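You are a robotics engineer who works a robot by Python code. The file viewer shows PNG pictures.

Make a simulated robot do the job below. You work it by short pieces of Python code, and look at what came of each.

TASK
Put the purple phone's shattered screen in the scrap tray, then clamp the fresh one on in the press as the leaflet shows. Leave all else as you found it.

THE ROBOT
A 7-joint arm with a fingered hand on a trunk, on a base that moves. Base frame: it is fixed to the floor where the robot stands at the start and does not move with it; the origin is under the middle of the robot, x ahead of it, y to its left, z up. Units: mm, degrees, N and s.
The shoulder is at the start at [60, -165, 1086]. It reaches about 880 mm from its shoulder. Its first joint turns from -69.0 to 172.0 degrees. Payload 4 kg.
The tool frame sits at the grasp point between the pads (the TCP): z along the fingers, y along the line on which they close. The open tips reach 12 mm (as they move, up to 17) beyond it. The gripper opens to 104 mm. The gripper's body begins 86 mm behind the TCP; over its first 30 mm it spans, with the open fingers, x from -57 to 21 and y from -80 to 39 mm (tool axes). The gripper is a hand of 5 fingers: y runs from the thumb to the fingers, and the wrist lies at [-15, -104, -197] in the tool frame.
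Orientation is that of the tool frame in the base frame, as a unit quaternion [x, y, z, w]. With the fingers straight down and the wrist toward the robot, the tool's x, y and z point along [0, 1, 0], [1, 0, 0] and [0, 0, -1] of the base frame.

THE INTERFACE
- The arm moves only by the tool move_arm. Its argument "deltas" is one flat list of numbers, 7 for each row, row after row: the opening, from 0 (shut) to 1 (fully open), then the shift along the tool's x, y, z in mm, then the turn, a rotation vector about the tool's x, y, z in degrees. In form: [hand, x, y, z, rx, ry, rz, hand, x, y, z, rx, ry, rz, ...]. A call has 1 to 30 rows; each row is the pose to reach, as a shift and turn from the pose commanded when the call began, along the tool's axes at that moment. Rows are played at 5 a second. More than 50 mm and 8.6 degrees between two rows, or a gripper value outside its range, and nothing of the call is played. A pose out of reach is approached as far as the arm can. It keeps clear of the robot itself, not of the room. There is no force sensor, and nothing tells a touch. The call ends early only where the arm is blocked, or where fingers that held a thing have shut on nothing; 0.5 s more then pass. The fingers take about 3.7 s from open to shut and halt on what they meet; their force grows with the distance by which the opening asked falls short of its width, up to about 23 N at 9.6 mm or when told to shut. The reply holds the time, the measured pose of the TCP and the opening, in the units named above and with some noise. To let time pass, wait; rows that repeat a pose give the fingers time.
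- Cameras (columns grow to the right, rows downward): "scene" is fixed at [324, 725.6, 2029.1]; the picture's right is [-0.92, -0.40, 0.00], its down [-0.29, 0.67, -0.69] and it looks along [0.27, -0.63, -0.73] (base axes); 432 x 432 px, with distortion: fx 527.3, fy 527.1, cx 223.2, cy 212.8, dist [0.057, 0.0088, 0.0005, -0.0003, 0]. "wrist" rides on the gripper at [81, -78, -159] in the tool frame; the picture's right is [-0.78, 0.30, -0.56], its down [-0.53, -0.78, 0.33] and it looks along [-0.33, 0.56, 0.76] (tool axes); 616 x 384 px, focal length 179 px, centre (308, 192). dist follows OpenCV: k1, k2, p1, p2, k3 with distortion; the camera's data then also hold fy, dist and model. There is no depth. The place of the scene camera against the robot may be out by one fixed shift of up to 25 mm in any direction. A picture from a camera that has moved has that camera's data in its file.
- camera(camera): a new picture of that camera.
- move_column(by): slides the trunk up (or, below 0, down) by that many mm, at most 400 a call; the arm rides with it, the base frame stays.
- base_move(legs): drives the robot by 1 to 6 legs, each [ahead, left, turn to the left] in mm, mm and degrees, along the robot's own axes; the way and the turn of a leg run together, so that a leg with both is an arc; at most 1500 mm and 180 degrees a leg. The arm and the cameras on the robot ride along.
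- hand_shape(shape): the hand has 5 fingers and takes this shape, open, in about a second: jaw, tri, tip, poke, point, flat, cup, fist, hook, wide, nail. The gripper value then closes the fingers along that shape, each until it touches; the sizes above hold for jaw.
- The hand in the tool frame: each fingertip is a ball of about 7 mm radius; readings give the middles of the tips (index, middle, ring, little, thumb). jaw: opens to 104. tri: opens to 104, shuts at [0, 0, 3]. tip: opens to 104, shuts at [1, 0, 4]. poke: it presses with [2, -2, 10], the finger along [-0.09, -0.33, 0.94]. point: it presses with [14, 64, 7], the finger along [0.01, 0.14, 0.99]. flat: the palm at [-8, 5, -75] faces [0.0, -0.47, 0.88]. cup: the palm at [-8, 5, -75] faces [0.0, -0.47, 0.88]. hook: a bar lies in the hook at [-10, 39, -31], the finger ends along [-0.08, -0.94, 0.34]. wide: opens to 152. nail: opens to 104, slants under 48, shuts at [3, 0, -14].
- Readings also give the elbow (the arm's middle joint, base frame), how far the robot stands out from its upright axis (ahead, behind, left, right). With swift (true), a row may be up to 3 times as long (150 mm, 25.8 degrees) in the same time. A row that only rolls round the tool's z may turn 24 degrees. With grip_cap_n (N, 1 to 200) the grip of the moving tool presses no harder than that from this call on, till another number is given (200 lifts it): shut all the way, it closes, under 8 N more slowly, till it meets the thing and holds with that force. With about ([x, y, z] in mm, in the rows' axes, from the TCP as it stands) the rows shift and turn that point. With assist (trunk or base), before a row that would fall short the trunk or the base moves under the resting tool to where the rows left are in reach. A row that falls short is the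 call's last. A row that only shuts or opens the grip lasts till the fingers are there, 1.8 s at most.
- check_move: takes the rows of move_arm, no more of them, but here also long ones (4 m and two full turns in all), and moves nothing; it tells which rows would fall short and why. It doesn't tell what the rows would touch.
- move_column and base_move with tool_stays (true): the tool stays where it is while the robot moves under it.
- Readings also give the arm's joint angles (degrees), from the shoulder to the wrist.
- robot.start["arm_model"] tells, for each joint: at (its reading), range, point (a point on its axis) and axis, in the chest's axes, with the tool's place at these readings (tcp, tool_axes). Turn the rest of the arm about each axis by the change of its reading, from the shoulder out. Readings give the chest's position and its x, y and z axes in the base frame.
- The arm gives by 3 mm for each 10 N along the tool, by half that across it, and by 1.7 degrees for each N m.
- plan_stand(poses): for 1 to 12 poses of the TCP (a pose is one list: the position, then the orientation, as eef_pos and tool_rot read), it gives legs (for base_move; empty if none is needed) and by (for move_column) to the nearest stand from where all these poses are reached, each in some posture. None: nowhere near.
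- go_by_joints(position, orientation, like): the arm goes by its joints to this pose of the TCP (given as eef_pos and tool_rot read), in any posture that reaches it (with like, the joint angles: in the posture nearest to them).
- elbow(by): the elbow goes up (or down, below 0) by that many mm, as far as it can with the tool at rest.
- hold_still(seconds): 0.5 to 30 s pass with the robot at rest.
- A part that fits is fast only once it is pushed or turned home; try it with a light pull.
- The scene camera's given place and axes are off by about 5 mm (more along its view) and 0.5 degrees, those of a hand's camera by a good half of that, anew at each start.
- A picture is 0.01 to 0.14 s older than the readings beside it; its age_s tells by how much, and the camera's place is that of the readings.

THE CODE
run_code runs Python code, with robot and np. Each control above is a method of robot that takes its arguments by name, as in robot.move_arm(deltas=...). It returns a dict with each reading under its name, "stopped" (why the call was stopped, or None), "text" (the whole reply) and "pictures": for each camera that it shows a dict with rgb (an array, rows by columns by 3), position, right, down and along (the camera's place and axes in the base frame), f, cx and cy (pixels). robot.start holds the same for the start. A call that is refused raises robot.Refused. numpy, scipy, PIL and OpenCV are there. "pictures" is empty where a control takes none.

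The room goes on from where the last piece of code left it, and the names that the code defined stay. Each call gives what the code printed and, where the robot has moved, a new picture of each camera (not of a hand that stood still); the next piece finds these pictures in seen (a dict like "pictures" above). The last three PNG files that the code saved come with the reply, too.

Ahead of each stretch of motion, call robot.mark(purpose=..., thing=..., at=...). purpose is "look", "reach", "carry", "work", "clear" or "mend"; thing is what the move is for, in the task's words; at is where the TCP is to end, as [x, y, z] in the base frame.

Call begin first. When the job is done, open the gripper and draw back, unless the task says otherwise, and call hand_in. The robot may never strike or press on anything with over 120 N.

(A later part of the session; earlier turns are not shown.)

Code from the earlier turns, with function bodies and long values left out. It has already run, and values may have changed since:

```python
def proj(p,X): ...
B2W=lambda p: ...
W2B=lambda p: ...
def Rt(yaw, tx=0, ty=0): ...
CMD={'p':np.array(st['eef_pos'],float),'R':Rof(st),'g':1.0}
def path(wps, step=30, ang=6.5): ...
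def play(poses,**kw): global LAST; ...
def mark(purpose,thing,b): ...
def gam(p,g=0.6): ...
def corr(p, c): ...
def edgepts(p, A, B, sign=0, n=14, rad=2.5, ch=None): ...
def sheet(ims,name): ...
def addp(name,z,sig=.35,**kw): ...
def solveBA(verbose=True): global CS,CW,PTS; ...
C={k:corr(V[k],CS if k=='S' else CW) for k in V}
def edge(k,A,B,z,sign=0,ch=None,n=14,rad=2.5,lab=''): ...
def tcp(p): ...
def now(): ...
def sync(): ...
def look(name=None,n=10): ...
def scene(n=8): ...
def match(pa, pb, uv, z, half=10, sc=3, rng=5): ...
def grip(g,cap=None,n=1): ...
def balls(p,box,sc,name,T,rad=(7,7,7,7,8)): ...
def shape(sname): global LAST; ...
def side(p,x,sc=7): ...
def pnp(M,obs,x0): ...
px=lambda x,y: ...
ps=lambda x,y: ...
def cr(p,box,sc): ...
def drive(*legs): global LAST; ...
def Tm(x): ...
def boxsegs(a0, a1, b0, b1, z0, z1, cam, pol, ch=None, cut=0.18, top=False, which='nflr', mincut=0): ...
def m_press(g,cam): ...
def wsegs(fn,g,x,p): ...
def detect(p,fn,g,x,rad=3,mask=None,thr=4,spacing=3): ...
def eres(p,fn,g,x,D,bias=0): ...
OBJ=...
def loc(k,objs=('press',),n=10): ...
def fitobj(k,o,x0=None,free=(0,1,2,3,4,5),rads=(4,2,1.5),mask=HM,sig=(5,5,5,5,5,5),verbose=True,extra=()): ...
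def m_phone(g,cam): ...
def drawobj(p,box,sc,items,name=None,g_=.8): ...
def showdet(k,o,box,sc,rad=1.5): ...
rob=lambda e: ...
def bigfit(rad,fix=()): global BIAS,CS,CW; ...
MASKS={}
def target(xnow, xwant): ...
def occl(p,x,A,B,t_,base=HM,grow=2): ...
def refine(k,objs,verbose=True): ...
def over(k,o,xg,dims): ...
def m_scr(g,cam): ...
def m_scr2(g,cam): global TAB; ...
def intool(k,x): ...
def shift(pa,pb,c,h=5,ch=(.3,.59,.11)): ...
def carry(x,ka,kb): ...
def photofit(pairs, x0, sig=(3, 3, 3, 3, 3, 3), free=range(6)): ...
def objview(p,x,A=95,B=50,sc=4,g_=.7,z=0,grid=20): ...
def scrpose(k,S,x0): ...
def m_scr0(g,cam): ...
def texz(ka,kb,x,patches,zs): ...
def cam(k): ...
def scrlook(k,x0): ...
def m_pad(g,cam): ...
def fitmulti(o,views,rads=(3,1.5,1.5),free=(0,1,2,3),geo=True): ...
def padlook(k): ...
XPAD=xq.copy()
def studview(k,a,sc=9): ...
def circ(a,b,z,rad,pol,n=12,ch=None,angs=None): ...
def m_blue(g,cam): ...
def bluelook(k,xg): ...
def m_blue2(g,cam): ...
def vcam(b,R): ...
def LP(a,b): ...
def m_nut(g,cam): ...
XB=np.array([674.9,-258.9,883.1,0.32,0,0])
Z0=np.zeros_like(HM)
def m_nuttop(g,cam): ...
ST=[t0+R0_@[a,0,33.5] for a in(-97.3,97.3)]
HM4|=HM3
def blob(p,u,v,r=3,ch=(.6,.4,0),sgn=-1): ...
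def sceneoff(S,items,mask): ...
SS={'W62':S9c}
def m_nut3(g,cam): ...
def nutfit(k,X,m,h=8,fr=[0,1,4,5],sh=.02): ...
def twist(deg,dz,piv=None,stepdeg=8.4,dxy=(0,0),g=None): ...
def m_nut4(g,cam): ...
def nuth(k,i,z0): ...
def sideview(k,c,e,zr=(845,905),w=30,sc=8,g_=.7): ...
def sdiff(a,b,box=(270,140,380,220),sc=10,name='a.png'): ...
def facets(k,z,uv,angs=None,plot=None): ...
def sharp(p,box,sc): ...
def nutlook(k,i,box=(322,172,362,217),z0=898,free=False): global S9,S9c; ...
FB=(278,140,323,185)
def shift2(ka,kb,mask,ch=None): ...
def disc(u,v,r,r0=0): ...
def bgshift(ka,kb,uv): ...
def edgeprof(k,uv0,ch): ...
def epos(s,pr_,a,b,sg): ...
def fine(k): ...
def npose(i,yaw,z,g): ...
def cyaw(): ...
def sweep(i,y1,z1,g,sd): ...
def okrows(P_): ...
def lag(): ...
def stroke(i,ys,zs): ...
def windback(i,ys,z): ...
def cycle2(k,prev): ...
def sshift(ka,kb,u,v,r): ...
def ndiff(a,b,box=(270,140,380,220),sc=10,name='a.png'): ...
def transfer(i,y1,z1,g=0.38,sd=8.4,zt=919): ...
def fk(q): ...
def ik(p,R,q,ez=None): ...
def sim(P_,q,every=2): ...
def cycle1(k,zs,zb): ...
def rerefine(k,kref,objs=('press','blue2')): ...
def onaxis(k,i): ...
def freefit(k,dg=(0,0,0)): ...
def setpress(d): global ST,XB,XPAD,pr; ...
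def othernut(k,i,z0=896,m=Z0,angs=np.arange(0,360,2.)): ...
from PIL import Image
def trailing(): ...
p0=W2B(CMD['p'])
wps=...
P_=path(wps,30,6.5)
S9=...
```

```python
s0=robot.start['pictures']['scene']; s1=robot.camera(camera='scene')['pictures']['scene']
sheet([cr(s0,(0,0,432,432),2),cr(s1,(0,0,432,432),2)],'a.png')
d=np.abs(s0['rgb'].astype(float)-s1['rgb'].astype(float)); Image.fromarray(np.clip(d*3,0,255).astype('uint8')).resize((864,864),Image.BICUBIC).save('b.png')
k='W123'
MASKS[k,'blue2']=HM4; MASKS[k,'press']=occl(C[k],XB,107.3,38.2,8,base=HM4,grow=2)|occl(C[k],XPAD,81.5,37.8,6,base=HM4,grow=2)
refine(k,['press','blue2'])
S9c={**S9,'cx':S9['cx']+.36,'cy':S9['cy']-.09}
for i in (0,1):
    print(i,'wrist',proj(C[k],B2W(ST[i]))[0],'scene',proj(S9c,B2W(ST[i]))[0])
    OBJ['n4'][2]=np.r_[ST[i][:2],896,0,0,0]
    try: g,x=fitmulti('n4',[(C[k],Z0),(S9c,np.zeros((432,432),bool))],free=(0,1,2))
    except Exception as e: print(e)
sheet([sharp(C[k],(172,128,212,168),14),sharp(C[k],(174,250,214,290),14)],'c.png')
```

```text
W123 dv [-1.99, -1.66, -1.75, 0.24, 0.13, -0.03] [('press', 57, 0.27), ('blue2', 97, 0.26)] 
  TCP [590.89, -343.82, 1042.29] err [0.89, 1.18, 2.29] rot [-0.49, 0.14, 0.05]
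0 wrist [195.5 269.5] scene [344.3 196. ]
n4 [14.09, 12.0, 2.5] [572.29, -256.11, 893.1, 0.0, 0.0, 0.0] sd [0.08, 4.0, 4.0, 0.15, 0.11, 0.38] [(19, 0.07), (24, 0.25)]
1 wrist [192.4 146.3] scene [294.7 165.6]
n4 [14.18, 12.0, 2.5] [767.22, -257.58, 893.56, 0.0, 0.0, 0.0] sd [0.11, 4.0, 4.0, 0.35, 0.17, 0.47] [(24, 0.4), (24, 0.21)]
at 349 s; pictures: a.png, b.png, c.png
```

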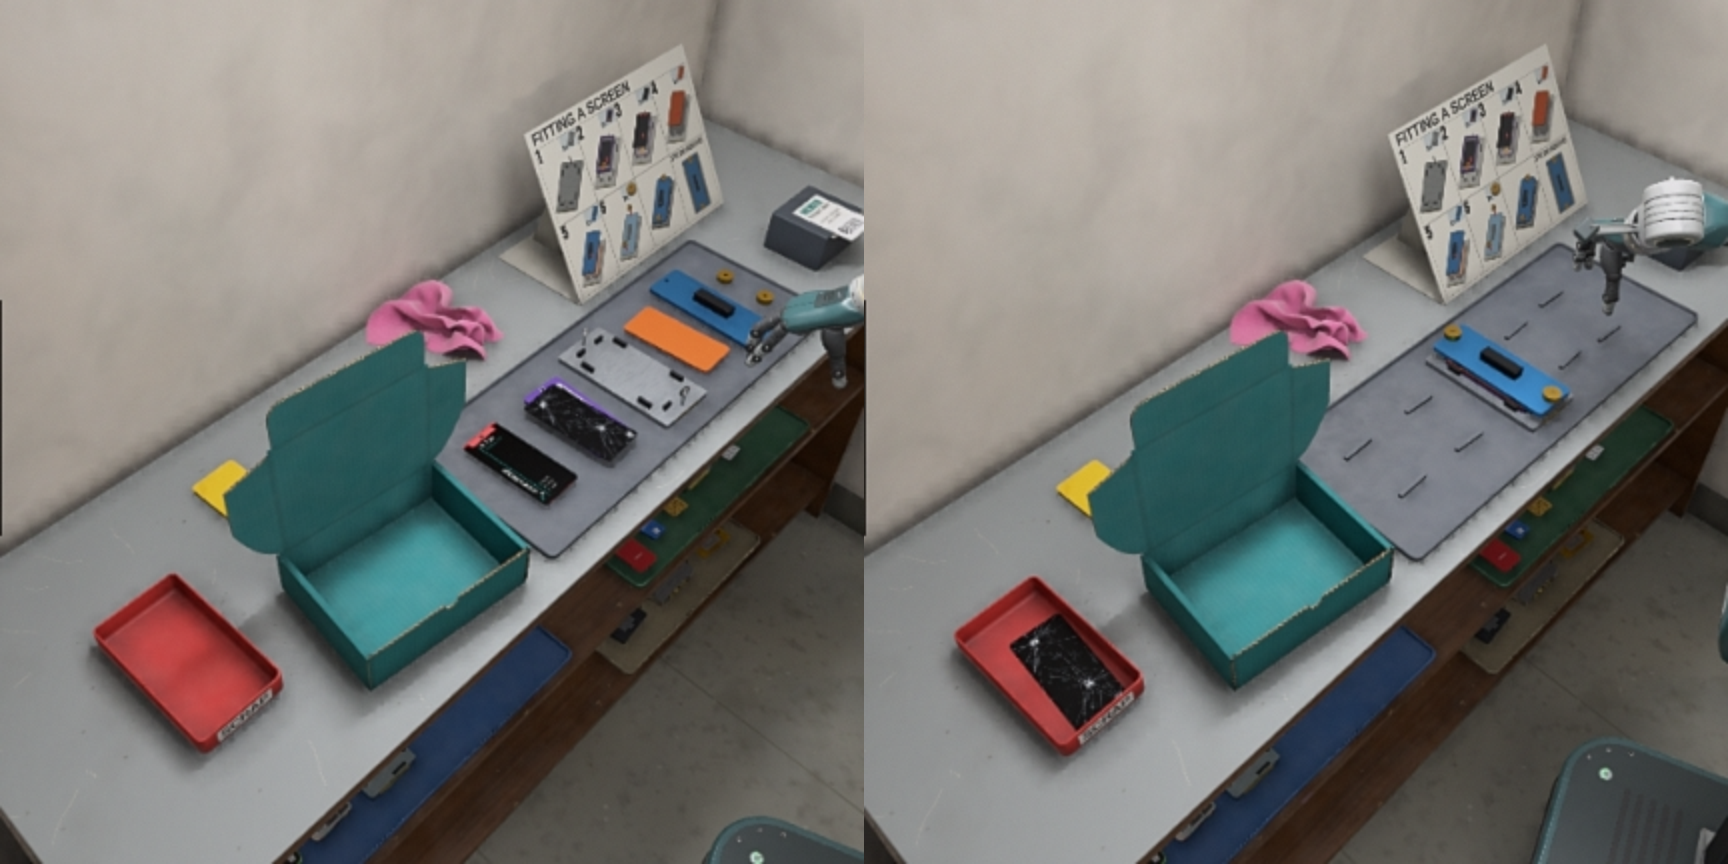

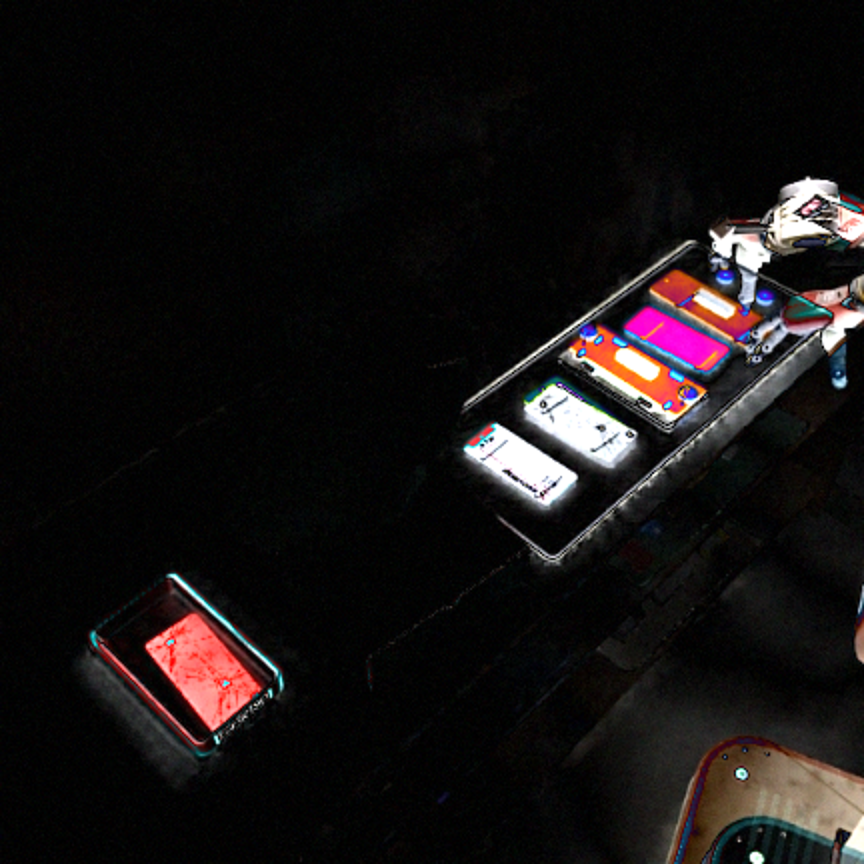

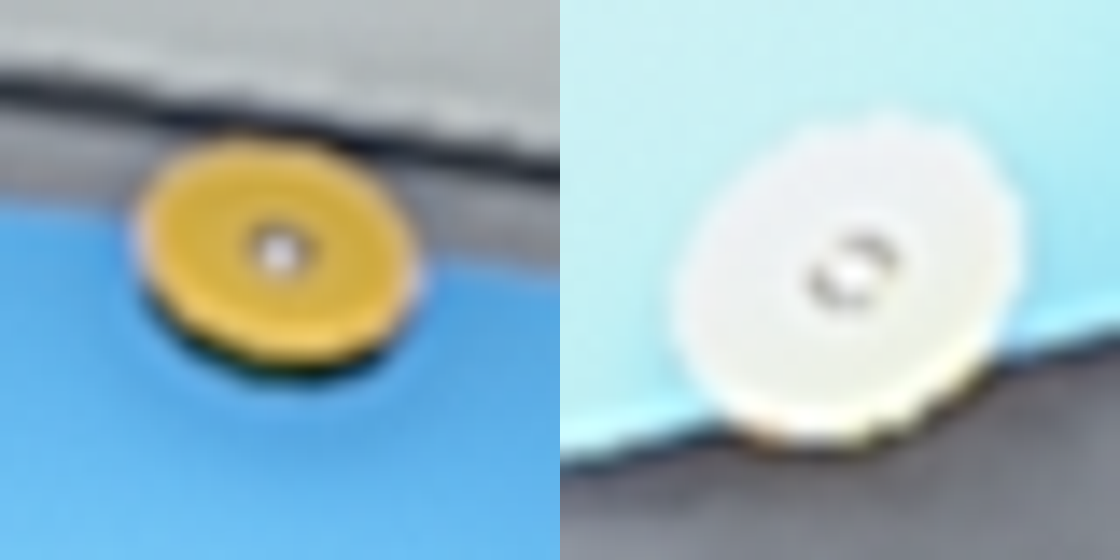

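Request:
hand_in()

```text
Handed in.
```

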